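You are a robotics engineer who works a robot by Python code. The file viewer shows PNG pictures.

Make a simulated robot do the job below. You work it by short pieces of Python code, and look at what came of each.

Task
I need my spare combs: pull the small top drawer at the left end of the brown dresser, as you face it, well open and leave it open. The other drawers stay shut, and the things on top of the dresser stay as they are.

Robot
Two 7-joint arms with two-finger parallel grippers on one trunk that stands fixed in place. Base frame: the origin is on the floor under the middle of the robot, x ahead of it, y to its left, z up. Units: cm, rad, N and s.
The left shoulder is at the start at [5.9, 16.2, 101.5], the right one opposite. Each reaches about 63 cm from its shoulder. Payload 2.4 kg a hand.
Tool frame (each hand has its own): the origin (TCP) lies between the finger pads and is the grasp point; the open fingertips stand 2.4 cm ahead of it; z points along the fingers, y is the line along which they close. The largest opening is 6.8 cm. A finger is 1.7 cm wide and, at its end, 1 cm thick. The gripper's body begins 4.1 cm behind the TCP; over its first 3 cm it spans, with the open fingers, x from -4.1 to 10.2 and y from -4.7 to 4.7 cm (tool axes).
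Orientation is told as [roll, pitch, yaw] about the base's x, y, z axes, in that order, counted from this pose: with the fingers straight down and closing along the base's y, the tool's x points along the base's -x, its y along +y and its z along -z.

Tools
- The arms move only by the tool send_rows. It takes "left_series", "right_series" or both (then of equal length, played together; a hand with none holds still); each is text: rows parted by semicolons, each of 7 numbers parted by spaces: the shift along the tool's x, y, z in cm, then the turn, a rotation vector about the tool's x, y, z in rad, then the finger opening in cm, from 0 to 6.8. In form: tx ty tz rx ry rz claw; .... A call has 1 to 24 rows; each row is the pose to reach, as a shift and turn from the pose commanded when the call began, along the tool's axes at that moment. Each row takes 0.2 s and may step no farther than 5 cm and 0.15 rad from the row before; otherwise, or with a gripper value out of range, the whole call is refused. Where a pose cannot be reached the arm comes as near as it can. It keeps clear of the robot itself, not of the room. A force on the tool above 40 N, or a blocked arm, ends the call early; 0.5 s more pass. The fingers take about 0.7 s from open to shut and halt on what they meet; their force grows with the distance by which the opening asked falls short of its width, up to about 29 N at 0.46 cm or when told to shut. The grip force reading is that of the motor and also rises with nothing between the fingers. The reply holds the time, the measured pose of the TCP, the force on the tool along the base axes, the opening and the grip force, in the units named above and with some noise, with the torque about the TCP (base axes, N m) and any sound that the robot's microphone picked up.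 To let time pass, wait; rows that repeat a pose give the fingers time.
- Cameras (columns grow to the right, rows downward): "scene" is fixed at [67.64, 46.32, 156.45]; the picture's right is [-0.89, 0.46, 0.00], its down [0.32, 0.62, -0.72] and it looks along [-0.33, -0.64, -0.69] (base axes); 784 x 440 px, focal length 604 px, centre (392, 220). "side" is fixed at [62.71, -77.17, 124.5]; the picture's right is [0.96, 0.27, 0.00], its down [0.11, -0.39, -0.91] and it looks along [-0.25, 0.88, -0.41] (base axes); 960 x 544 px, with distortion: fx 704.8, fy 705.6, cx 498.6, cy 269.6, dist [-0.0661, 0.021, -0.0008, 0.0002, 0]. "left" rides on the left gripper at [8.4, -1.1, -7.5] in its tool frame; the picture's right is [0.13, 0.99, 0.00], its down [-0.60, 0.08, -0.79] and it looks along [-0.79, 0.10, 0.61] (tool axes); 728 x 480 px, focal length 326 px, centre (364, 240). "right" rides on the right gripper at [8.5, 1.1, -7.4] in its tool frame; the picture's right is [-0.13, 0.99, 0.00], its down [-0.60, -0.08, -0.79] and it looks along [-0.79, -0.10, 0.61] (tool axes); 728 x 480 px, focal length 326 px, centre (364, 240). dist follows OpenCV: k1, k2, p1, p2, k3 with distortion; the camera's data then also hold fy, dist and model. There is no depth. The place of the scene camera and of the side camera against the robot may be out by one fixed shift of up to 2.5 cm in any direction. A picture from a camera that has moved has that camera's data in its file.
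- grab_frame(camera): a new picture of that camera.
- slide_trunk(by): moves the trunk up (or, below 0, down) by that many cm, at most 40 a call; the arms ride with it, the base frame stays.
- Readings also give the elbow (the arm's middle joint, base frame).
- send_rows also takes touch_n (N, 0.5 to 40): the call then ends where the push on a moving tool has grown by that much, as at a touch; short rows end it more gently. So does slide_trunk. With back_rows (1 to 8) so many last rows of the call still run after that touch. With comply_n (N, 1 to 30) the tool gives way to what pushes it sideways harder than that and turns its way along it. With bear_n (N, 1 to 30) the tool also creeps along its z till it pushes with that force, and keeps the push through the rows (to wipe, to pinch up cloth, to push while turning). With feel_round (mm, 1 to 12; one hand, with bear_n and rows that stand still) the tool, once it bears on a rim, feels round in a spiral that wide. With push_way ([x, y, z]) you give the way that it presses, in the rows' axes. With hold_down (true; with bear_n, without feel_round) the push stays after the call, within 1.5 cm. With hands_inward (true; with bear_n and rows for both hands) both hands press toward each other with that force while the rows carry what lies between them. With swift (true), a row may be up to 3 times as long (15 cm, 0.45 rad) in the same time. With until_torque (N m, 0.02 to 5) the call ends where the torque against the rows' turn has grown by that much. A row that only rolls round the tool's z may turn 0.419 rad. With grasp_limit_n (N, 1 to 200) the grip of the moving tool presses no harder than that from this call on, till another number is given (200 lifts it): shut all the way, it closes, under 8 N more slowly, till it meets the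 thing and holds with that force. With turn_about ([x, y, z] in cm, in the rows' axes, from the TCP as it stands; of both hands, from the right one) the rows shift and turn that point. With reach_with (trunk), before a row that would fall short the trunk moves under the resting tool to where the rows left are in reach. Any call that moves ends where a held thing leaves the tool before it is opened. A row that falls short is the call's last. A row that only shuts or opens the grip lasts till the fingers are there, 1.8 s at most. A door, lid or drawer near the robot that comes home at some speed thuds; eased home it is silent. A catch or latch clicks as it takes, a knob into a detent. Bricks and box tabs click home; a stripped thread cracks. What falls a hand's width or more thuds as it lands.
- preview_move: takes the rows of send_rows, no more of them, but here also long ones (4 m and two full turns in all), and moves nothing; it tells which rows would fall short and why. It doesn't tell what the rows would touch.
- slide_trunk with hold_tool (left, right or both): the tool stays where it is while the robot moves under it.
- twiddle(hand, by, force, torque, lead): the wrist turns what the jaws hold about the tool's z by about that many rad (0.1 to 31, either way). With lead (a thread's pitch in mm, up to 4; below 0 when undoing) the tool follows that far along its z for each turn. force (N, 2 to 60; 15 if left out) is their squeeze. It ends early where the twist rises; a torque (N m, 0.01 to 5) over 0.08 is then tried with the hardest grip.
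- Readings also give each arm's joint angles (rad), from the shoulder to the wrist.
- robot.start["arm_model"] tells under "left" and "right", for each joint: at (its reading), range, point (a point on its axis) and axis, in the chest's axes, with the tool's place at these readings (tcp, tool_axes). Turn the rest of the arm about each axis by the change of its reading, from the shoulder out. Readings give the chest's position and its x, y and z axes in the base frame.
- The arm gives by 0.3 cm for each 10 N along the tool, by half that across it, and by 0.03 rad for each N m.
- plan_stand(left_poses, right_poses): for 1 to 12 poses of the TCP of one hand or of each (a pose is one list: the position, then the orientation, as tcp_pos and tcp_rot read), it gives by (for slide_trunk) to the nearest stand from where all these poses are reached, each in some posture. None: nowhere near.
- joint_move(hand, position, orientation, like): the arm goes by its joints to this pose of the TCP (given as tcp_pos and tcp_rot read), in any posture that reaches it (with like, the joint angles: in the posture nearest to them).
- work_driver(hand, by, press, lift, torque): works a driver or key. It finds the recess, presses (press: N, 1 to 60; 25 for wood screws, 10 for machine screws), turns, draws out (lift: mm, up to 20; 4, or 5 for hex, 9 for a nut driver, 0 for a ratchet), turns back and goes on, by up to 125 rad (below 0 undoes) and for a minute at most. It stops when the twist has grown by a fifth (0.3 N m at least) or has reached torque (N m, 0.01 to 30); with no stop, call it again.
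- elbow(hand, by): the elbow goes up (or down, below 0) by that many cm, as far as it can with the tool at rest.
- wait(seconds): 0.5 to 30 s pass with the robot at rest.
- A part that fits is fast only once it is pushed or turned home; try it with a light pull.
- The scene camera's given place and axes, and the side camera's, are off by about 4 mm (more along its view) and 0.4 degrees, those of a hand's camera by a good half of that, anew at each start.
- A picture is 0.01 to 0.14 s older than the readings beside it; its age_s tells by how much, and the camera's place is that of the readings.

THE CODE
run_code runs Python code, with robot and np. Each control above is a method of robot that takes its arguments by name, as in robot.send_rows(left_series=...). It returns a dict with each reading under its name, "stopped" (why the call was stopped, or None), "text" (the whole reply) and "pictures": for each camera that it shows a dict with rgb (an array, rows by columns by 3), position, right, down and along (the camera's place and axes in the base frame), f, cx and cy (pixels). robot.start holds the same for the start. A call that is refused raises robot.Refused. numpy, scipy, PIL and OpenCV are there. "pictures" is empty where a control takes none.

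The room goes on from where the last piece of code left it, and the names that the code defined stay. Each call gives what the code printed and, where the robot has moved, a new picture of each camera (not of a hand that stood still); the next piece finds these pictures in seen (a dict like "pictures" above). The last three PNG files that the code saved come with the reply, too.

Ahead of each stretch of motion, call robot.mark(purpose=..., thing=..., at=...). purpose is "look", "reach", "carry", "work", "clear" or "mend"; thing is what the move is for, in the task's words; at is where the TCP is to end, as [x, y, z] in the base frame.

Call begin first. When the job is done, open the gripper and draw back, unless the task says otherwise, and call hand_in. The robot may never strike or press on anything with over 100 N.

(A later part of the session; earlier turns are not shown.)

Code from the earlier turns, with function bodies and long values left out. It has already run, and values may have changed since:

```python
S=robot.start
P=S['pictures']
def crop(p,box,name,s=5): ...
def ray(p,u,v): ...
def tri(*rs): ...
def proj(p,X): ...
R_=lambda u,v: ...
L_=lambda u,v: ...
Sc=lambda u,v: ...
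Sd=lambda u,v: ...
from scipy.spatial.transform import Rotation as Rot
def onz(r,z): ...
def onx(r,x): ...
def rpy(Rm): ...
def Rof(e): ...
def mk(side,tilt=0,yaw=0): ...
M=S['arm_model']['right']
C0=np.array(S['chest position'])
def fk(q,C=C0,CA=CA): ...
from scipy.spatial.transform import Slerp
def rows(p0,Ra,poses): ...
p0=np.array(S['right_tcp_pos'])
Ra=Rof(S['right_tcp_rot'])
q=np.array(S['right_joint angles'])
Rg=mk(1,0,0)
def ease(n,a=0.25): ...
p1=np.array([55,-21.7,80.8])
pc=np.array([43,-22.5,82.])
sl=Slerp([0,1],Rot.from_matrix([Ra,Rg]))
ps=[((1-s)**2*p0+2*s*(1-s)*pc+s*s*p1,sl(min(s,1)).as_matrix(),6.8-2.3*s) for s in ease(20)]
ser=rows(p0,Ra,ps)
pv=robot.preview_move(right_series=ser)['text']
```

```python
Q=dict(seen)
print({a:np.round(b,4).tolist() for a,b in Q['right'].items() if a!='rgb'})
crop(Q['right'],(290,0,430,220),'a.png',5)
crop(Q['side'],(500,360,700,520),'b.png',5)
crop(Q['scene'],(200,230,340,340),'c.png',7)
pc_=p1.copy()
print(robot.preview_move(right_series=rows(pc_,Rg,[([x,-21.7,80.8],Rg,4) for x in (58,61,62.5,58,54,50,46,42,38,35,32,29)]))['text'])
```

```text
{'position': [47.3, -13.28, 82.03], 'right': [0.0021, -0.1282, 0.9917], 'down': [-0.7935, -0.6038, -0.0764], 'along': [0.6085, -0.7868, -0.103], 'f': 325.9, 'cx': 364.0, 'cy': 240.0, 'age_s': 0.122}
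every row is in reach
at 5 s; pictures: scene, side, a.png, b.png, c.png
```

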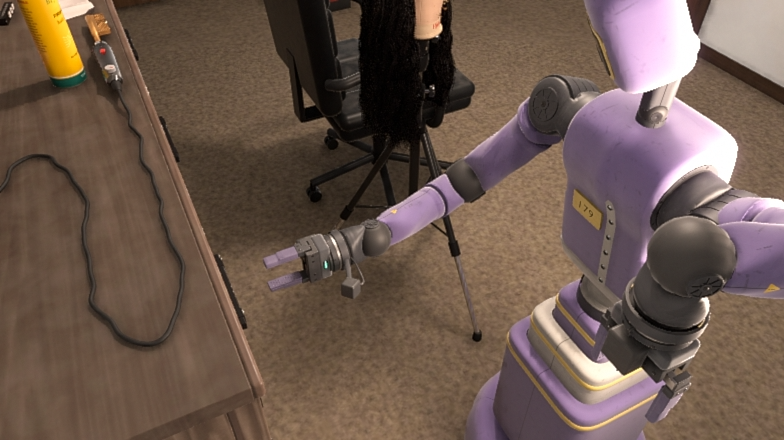

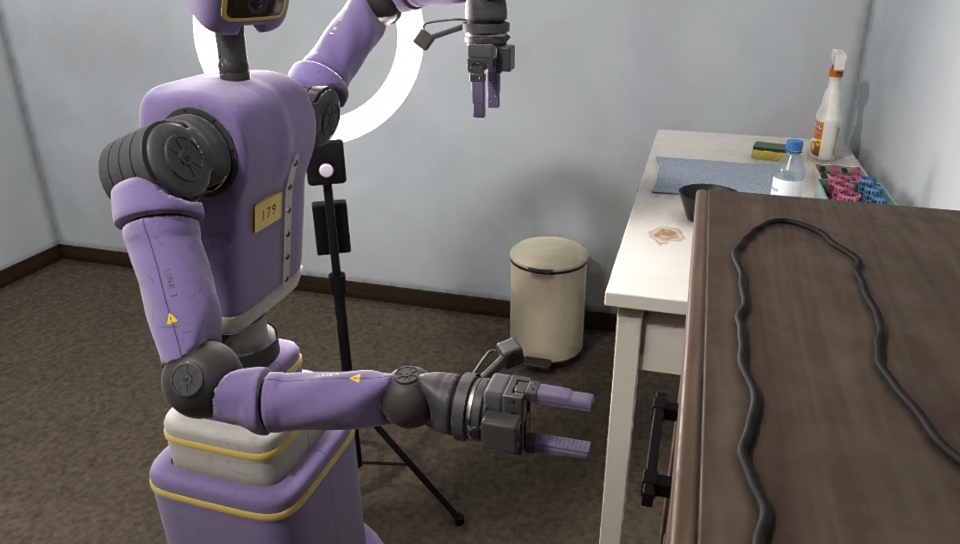

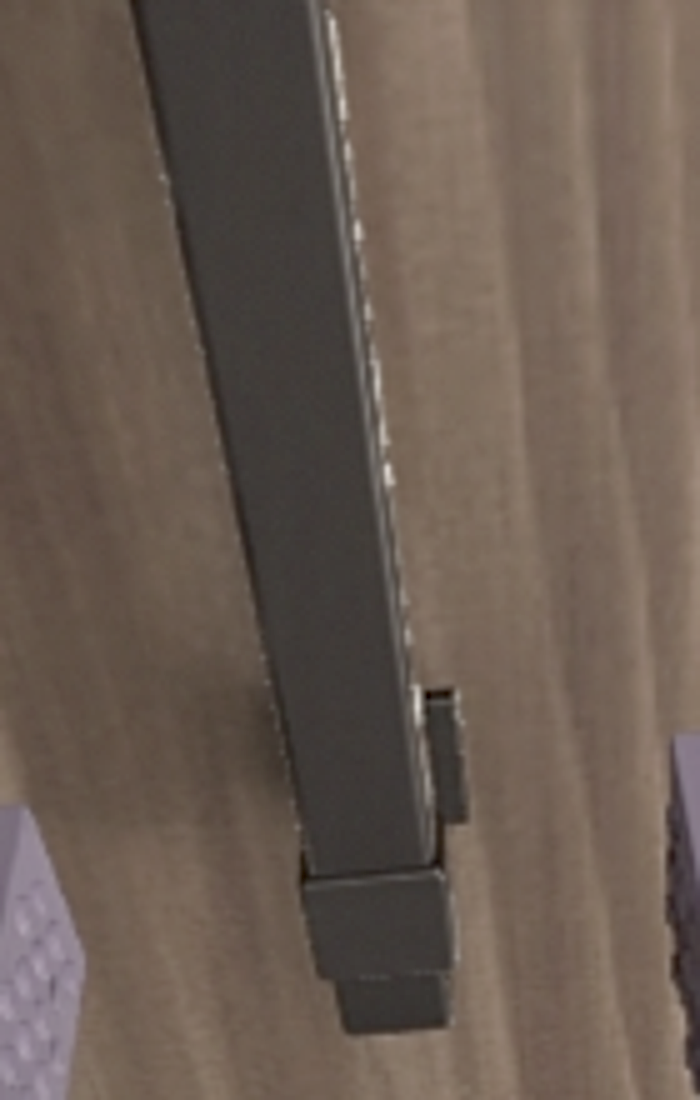

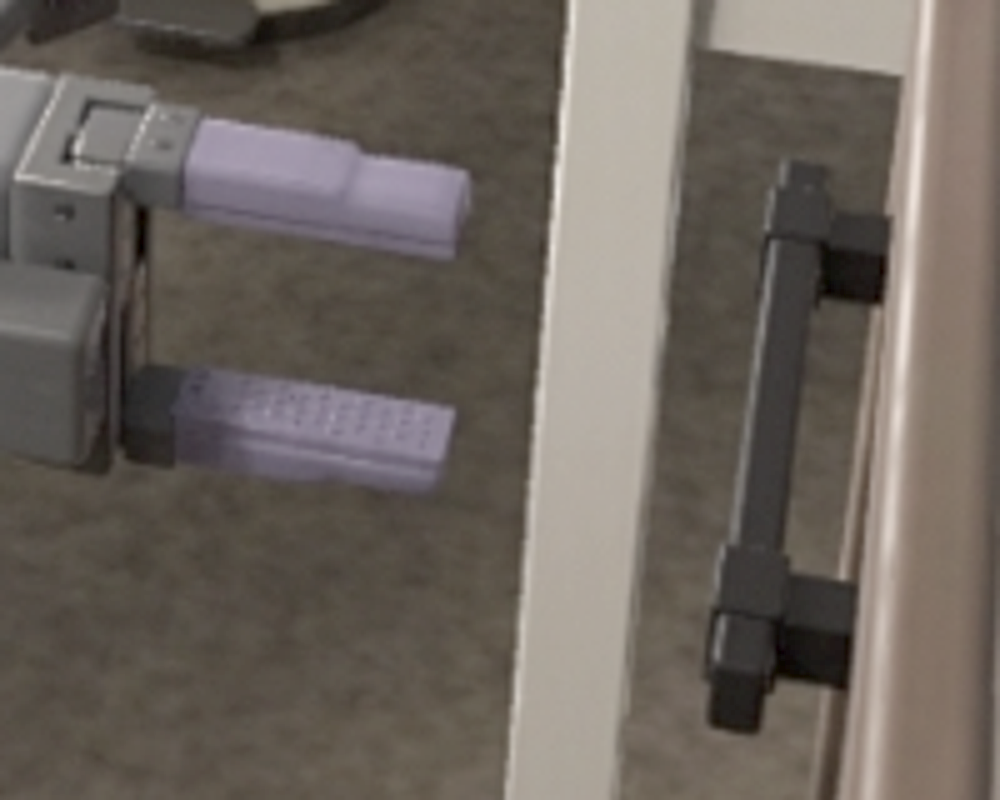

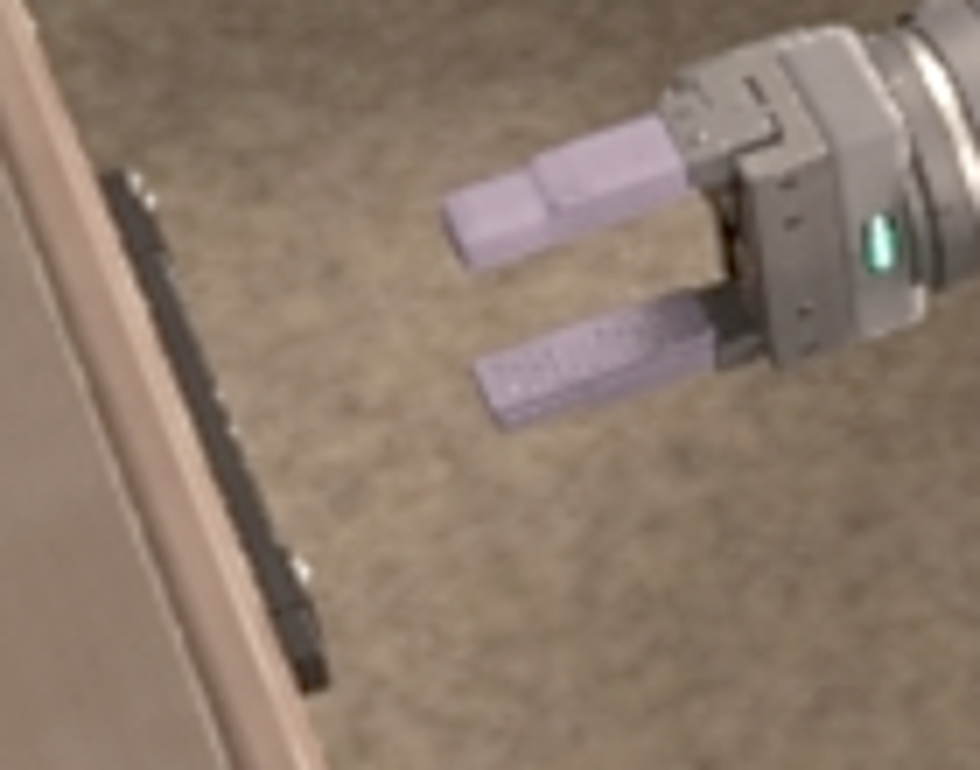

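```python
A_=lambda u,v:ray(Q['right'],290+u/5,v/5)
B_=lambda u,v:ray(P['right'],380+u/8,170+v/8)
print('front top end',tri(A_(447,1027),B_(164,338)),'front bottom end',tri(A_(345,1034),B_(162,285)))
print('plate top left',tri(A_(460,695),B_(334,447)))
tip,e=tri(ray(Q['side'],500+449/5,360+434/5),ray(Q['scene'],200+487/7,230+386/7))
true=np.array([54.75+2.4,-21.74,80.82-2.3]);off=true-tip;print(tip,e,off)
print(np.array([62.35,-12.24,82.39])+off,np.array([62.23,-28.3,82.41])+off)
for uv in [(225,0),(365,870),(395,1030)]:print(onx(A_(*uv),62.3))
```

```text
front top end (array([ 63.03, -30.08,  80.78]), [0.23, 0.23]) front bottom end (array([ 63.06, -30.04,  79.35]), [0.21, 0.21])
plate top left (array([ 66.07, -26.85,  81.33]), [0.26, 0.26])
[ 56.11 -20.07  79.94] [0.01, 0.01] [ 1.04 -1.67 -1.42]
[ 63.39 -13.91  80.97] [ 63.27 -29.97  80.99]
[ 62.3 -17.4  80.3]
[ 62.3 -26.2  80.3]
[ 62.3 -29.   80.3]
at 5 s; pictures: none, as the robot has not moved
```

```python
pg=np.array([62.9,-21.85,80.3])
ps=[(p1+s*(pg-p1),Rg,4.5-1.0*s) for s in ease(7,0.35)]
ser=rows(p1,Rg,ps)
pv=robot.preview_move(right_series=ser)['text'];print(pv)
if 'every row' in pv:
    robot.mark(purpose='reach',thing='handle of the small top left drawer',at=pg.tolist())
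    r=robot.send_rows(right_series=ser)
    print({k:v for k,v in r.items() if k.startswith('right') or k in('stopped','chest position')})
    if r['stopped'] is None and np.linalg.norm(r['right_ft_force'])<4 and np.linalg.norm(np.array(r['right_tcp_pos'])-pg)<0.6:
        r=robot.send_rows(right_series='0 0 0 0 0 0 0');print(r['text'])
```

```text
every row is in reach
{'stopped': None, 'right_tcp_pos': [63.02, -21.83, 80.31], 'right_tcp_rot': [1.57, 0.0, -1.571], 'right_ft_force': [-0.5, 0.1, 0.4], 'right_wrist_torque': [0.01, -0.02, 0.01], 'right_grip_width': 3.51, 'right_grip_force': 0.0, 'right_joint angles': [0.981, 0.065, 0.243, 0.565, -0.915, 0.271, 2.332], 'right_elbow': [24.84, -18.47, 87.29], "right joints allow a turn about the tool's z of": [1.571, -5.411], 'chest position': [4.38, -0.01, 101.9]}
time_s: 8.3
left_tcp_pos: [32.3, 26.45, 103.03]
left_tcp_rot: [-0.001, 0.002, -0.001]
left_ft_force: [-0.1, -0.5, 0.3]
left_mean force: [-0.31, -0.11, 0.0]
left_wrist_torque: [0.02, 0.01, 0.0]
left_grip_width: 6.8
left_grip_force: 0.1
left_joint angles: [-0.028, 2.244, 0.483, 1.77, 2.262, -1.632, 0.454]
left_elbow: [11.27, 34.23, 116.52]
right_tcp_pos: [62.98, -21.88, 80.3]
right_tcp_rot: [1.57, -0.002, -1.571]
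right_ft_force: [0.4, -0.3, 0.0]
right_mean force: [0.12, 0.09, 0.09]
right_wrist_torque: [-0.01, 0.02, -0.04]
right_grip_width: 1.61
right_grip_force: 29.5
right_joint angles: [0.977, 0.066, 0.232, 0.574, -0.916, 0.264, 2.344]
right_elbow: [24.76, -18.48, 87.27]
right joints allow a turn about the tool's z of: [1.571, -5.411]
trunk travel left (down, up): [-23.1, 61.8]
chest position: [4.38, -0.0, 101.9]
chest axes: [[0.9862, -0.0001, -0.1655], [0.0, 1.0, -0.0008], [0.1655, 0.0008, 0.9862]]
at 8 s; pictures: scene, right, side
```

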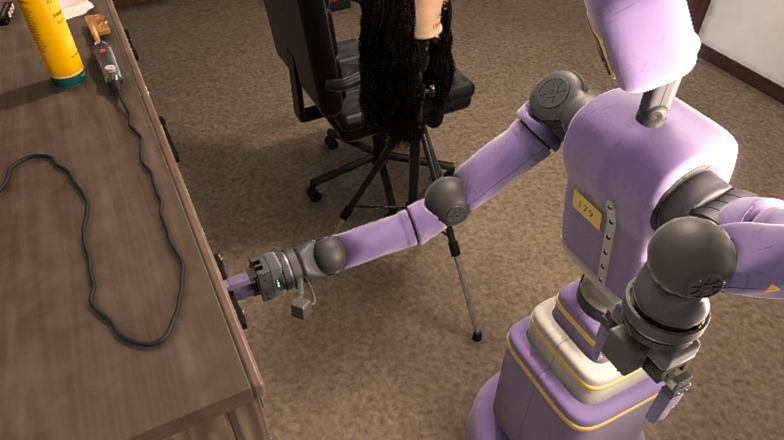

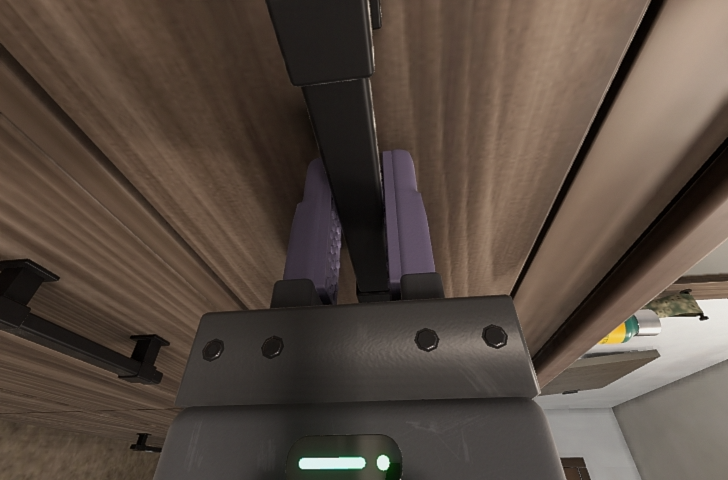

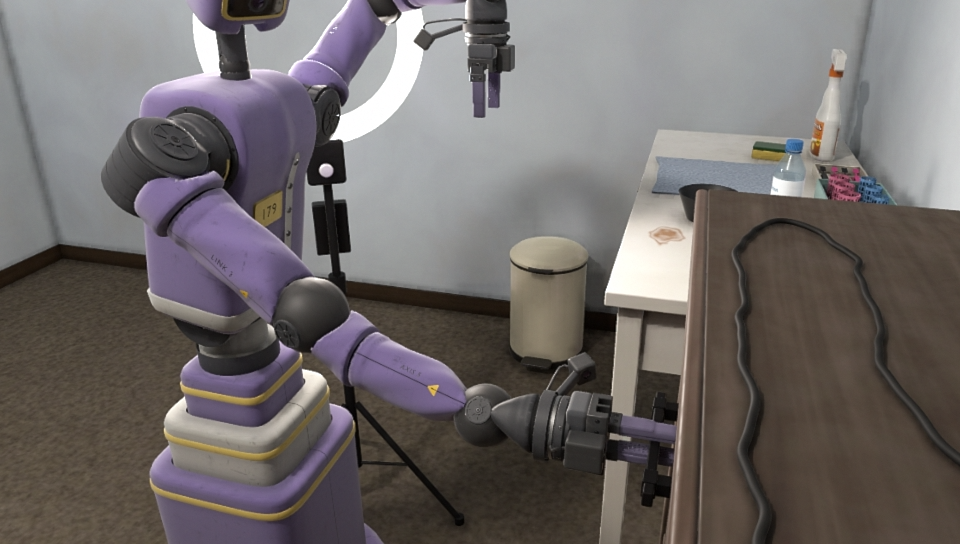

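```python
print(robot.preview_move(right_series='; '.join(f'0 0 {-d} 0 0 0 0' for d in np.arange(1.5,36.1,1.5)))['text'])
ser='; '.join(f'0 0 {-20*s:.3f} 0 0 0 0' for s in ease(18,0.3))
pv=robot.preview_move(right_series=ser)['text'];print(pv)
if 'every row' in pv:
    robot.mark(purpose='work',thing='small top left drawer',at=[43,-21.9,80.3])
    r=robot.send_rows(right_series=ser,comply_n=6);print(r['text'])
```

```text
every row is in reach
every row is in reach
time_s: 12.2
left_tcp_pos: [32.43, 26.49, 103.08]
left_tcp_rot: [-0.001, 0.002, -0.001]
left_ft_force: [-1.2, -0.5, -0.3]
left_wrist_torque: [0.0, 0.03, 0.0]
left_grip_width: 6.8
left_grip_force: 0.1
left_joint angles: [-0.028, 2.244, 0.483, 1.77, 2.262, -1.632, 0.454]
left_elbow: [11.27, 34.23, 116.52]
right_tcp_pos: [42.94, -21.85, 80.33]
right_tcp_rot: [1.568, 0.0, -1.571]
right_ft_force: [4.4, 4.8, -0.9]
right_wrist_torque: [0.01, 0.03, 0.14]
right_grip_width: 1.61
right_grip_force: 29.1
right_joint angles: [-0.042, 0.463, -0.098, 1.984, -0.7, -0.291, 2.686]
right_elbow: [3.98, -26.72, 79.8]
right joints allow a turn about the tool's z of: [2.269, -6.283]
trunk travel left (down, up): [-23.1, 61.8]
chest position: [4.38, 0.02, 101.9]
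chest axes: [[0.9862, -0.0001, -0.1655], [-0.0001, 1.0, -0.0011], [0.1655, 0.0011, 0.9862]]
at 12 s; pictures: scene, right, side
```

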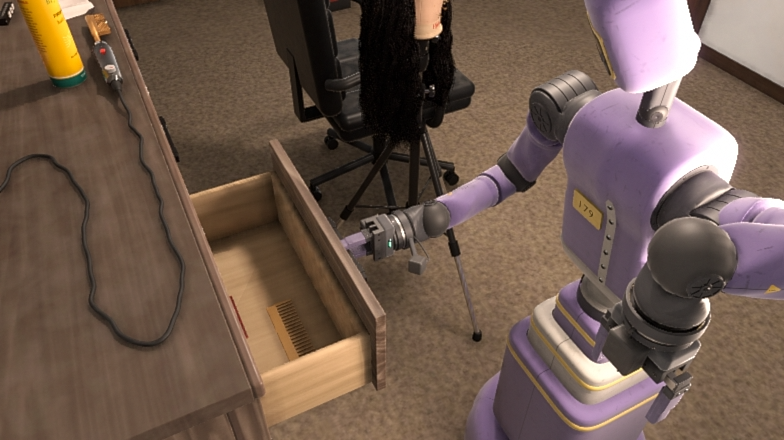

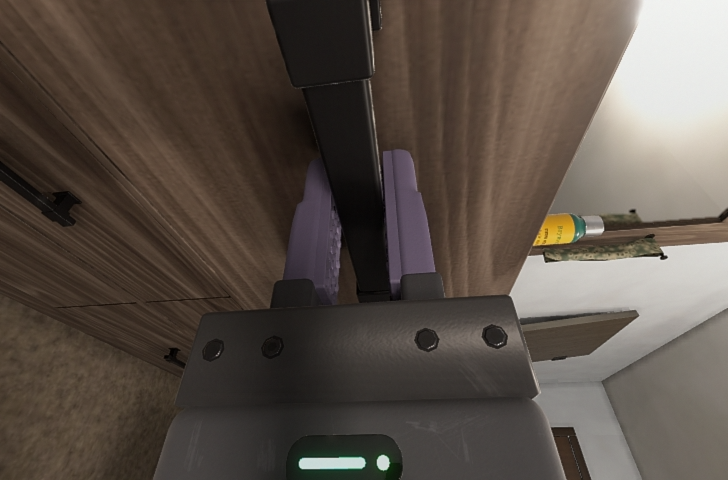

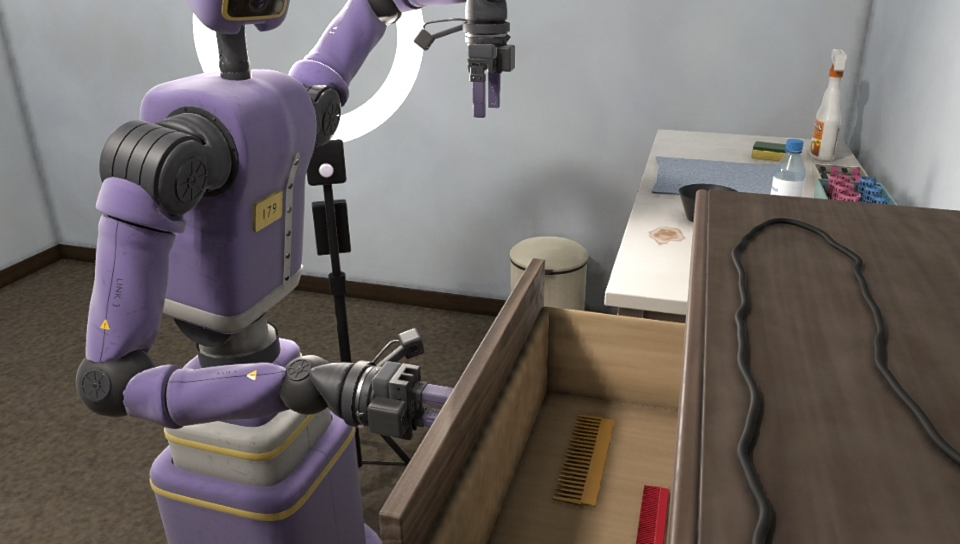

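```python
ser='; '.join(f'{0.03*s:.3f} 0 {-8*s:.3f} 0 0 0 0' for s in np.linspace(0,1,17)[1:])
pv=robot.preview_move(right_series=ser)['text'];print(pv)
if 'every row' in pv:
    robot.mark(purpose='work',thing='small top left drawer',at=[35,-21.8,80.3])
    r=robot.send_rows(right_series=ser,comply_n=6,touch_n=10);print(r['text'])
```

```text
every row is in reach
time_s: 15.1
left_tcp_pos: [32.34, 26.46, 103.07]
left_tcp_rot: [-0.001, 0.002, -0.001]
left_ft_force: [0.5, 0.8, 0.2]
left_wrist_torque: [0.02, 0.01, 0.0]
left_grip_width: 6.8
left_grip_force: 0.0
left_joint angles: [-0.028, 2.244, 0.482, 1.77, 2.262, -1.632, 0.454]
left_elbow: [11.25, 34.0, 116.55]
right_tcp_pos: [37.87, -21.85, 80.2]
right_tcp_rot: [1.568, 0.0, -1.571]
right_ft_force: [3.7, 2.1, -0.1]
right_wrist_torque: [-0.01, -0.17, -0.06]
right_grip_width: 1.61
right_grip_force: 28.8
right_joint angles: [-0.272, 0.398, 0.012, 2.147, -0.733, -0.227, 2.66]
right_elbow: [-0.98, -25.56, 80.57]
right joints allow a turn about the tool's z of: [2.443, -6.283]
trunk travel left (down, up): [-23.2, 61.8]
chest position: [4.39, -0.13, 101.96]
chest axes: [[0.9863, -0.0004, -0.1649], [0.0002, 1.0, -0.0009], [0.1649, 0.0008, 0.9863]]
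stopped in row 12 (right hand): the force on the tool changed by as much as was asked; the commanded pose now lies on the row's line, as far along as the tool got
at 15 s; pictures: scene, right, side
```

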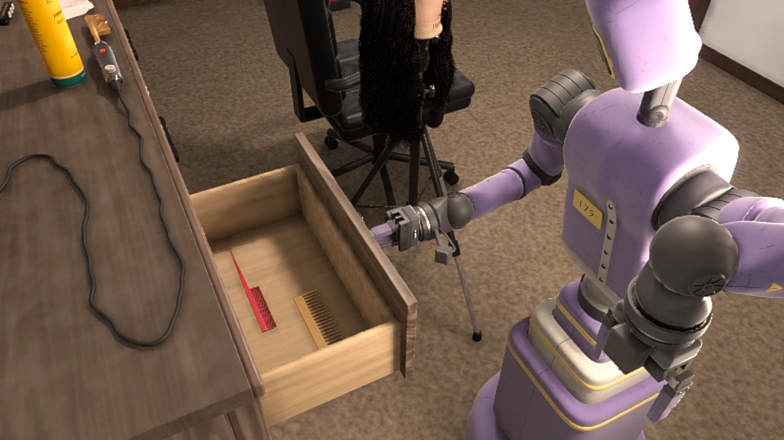

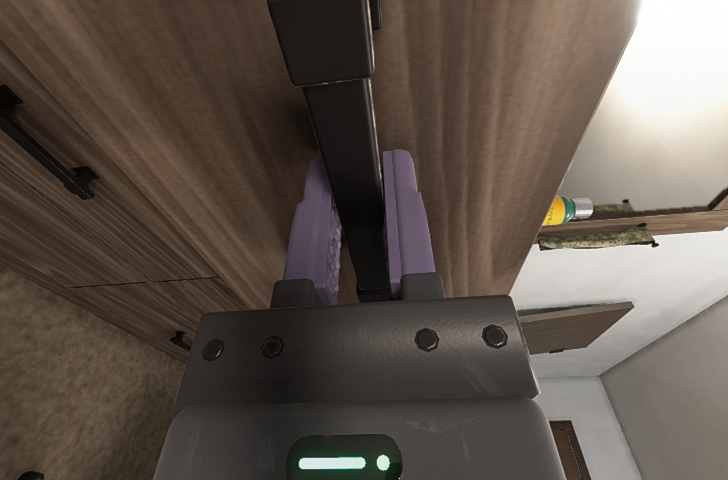

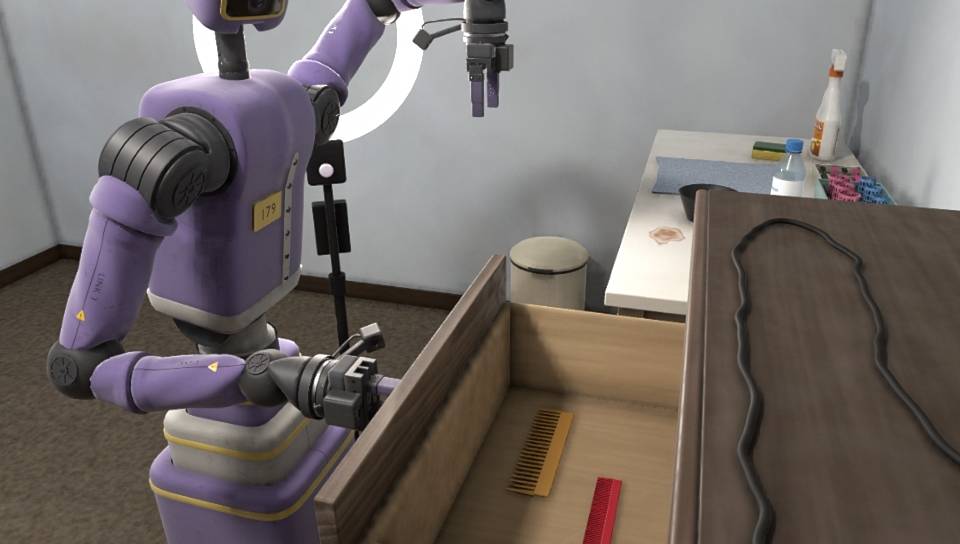

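```python
ser='0 0 0 0 0 0 4.5; '+'; '.join(f'{-2*s*s:.3f} 0 {-9*s:.3f} 0 0 0 {min(6.8,4.5+0.6*(i+1)):.2f}' for i,s in enumerate(ease(7,0.35)))
pv=robot.preview_move(right_series=ser)['text'];print(pv)
if 'every row' in pv:
    robot.mark(purpose='clear',thing='small top left drawer',at=[28.9,-23.9,80.2])
    r=robot.send_rows(right_series=ser);print(r['text'])
```

```text
every row is in reach
time_s: 18.7
left_tcp_pos: [32.38, 26.43, 103.07]
left_tcp_rot: [-0.001, 0.002, -0.001]
left_ft_force: [-0.2, -0.8, 0.7]
left_wrist_torque: [0.01, 0.01, -0.01]
left_grip_width: 6.8
left_grip_force: 0.0
left_joint angles: [-0.042, 2.251, 0.485, 1.759, 2.264, -1.628, 0.449]
left_elbow: [11.44, 34.03, 116.76]
right_tcp_pos: [28.83, -23.94, 80.03]
right_tcp_rot: [1.565, -0.001, -1.568]
right_ft_force: [0.9, 0.5, 0.2]
right_wrist_torque: [-0.01, 0.0, 0.0]
right_grip_width: 6.82
right_grip_force: 0.1
right_joint angles: [-0.672, 0.178, 0.29, 2.307, -0.728, 0.106, 2.628]
right_elbow: [-9.5, -20.93, 84.06]
right joints allow a turn about the tool's z of: [2.443, -2.967]
trunk travel left (down, up): [-23.2, 61.8]
chest position: [4.09, 0.11, 101.98]
chest axes: [[0.9866, -0.0001, -0.1629], [0.0, 1.0, -0.0006], [0.1629, 0.0005, 0.9866]]
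at 19 s; pictures: scene, right, side
```

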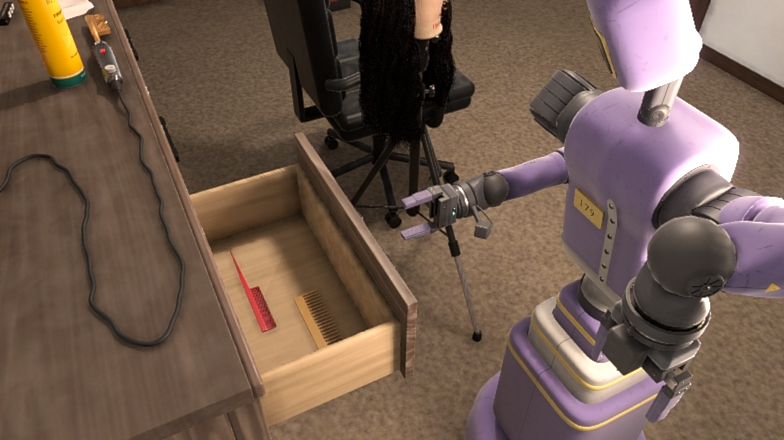

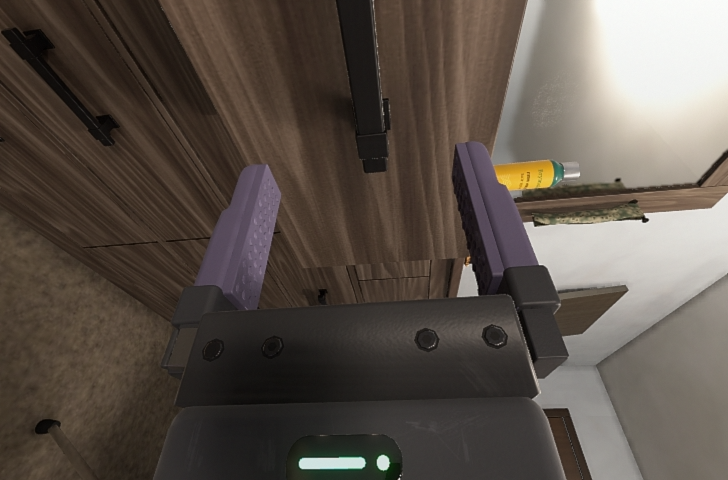

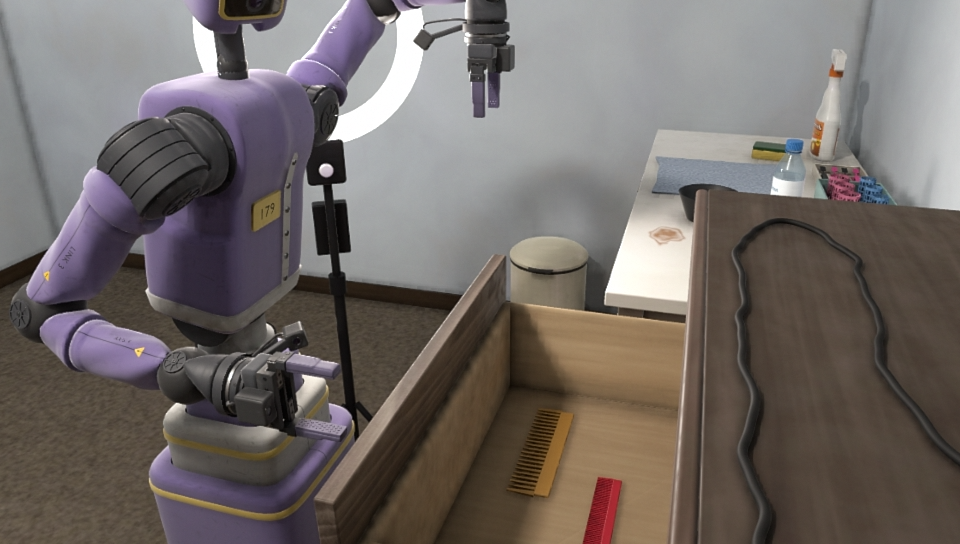

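Request:
hand_in()

```text
Handed in.
```

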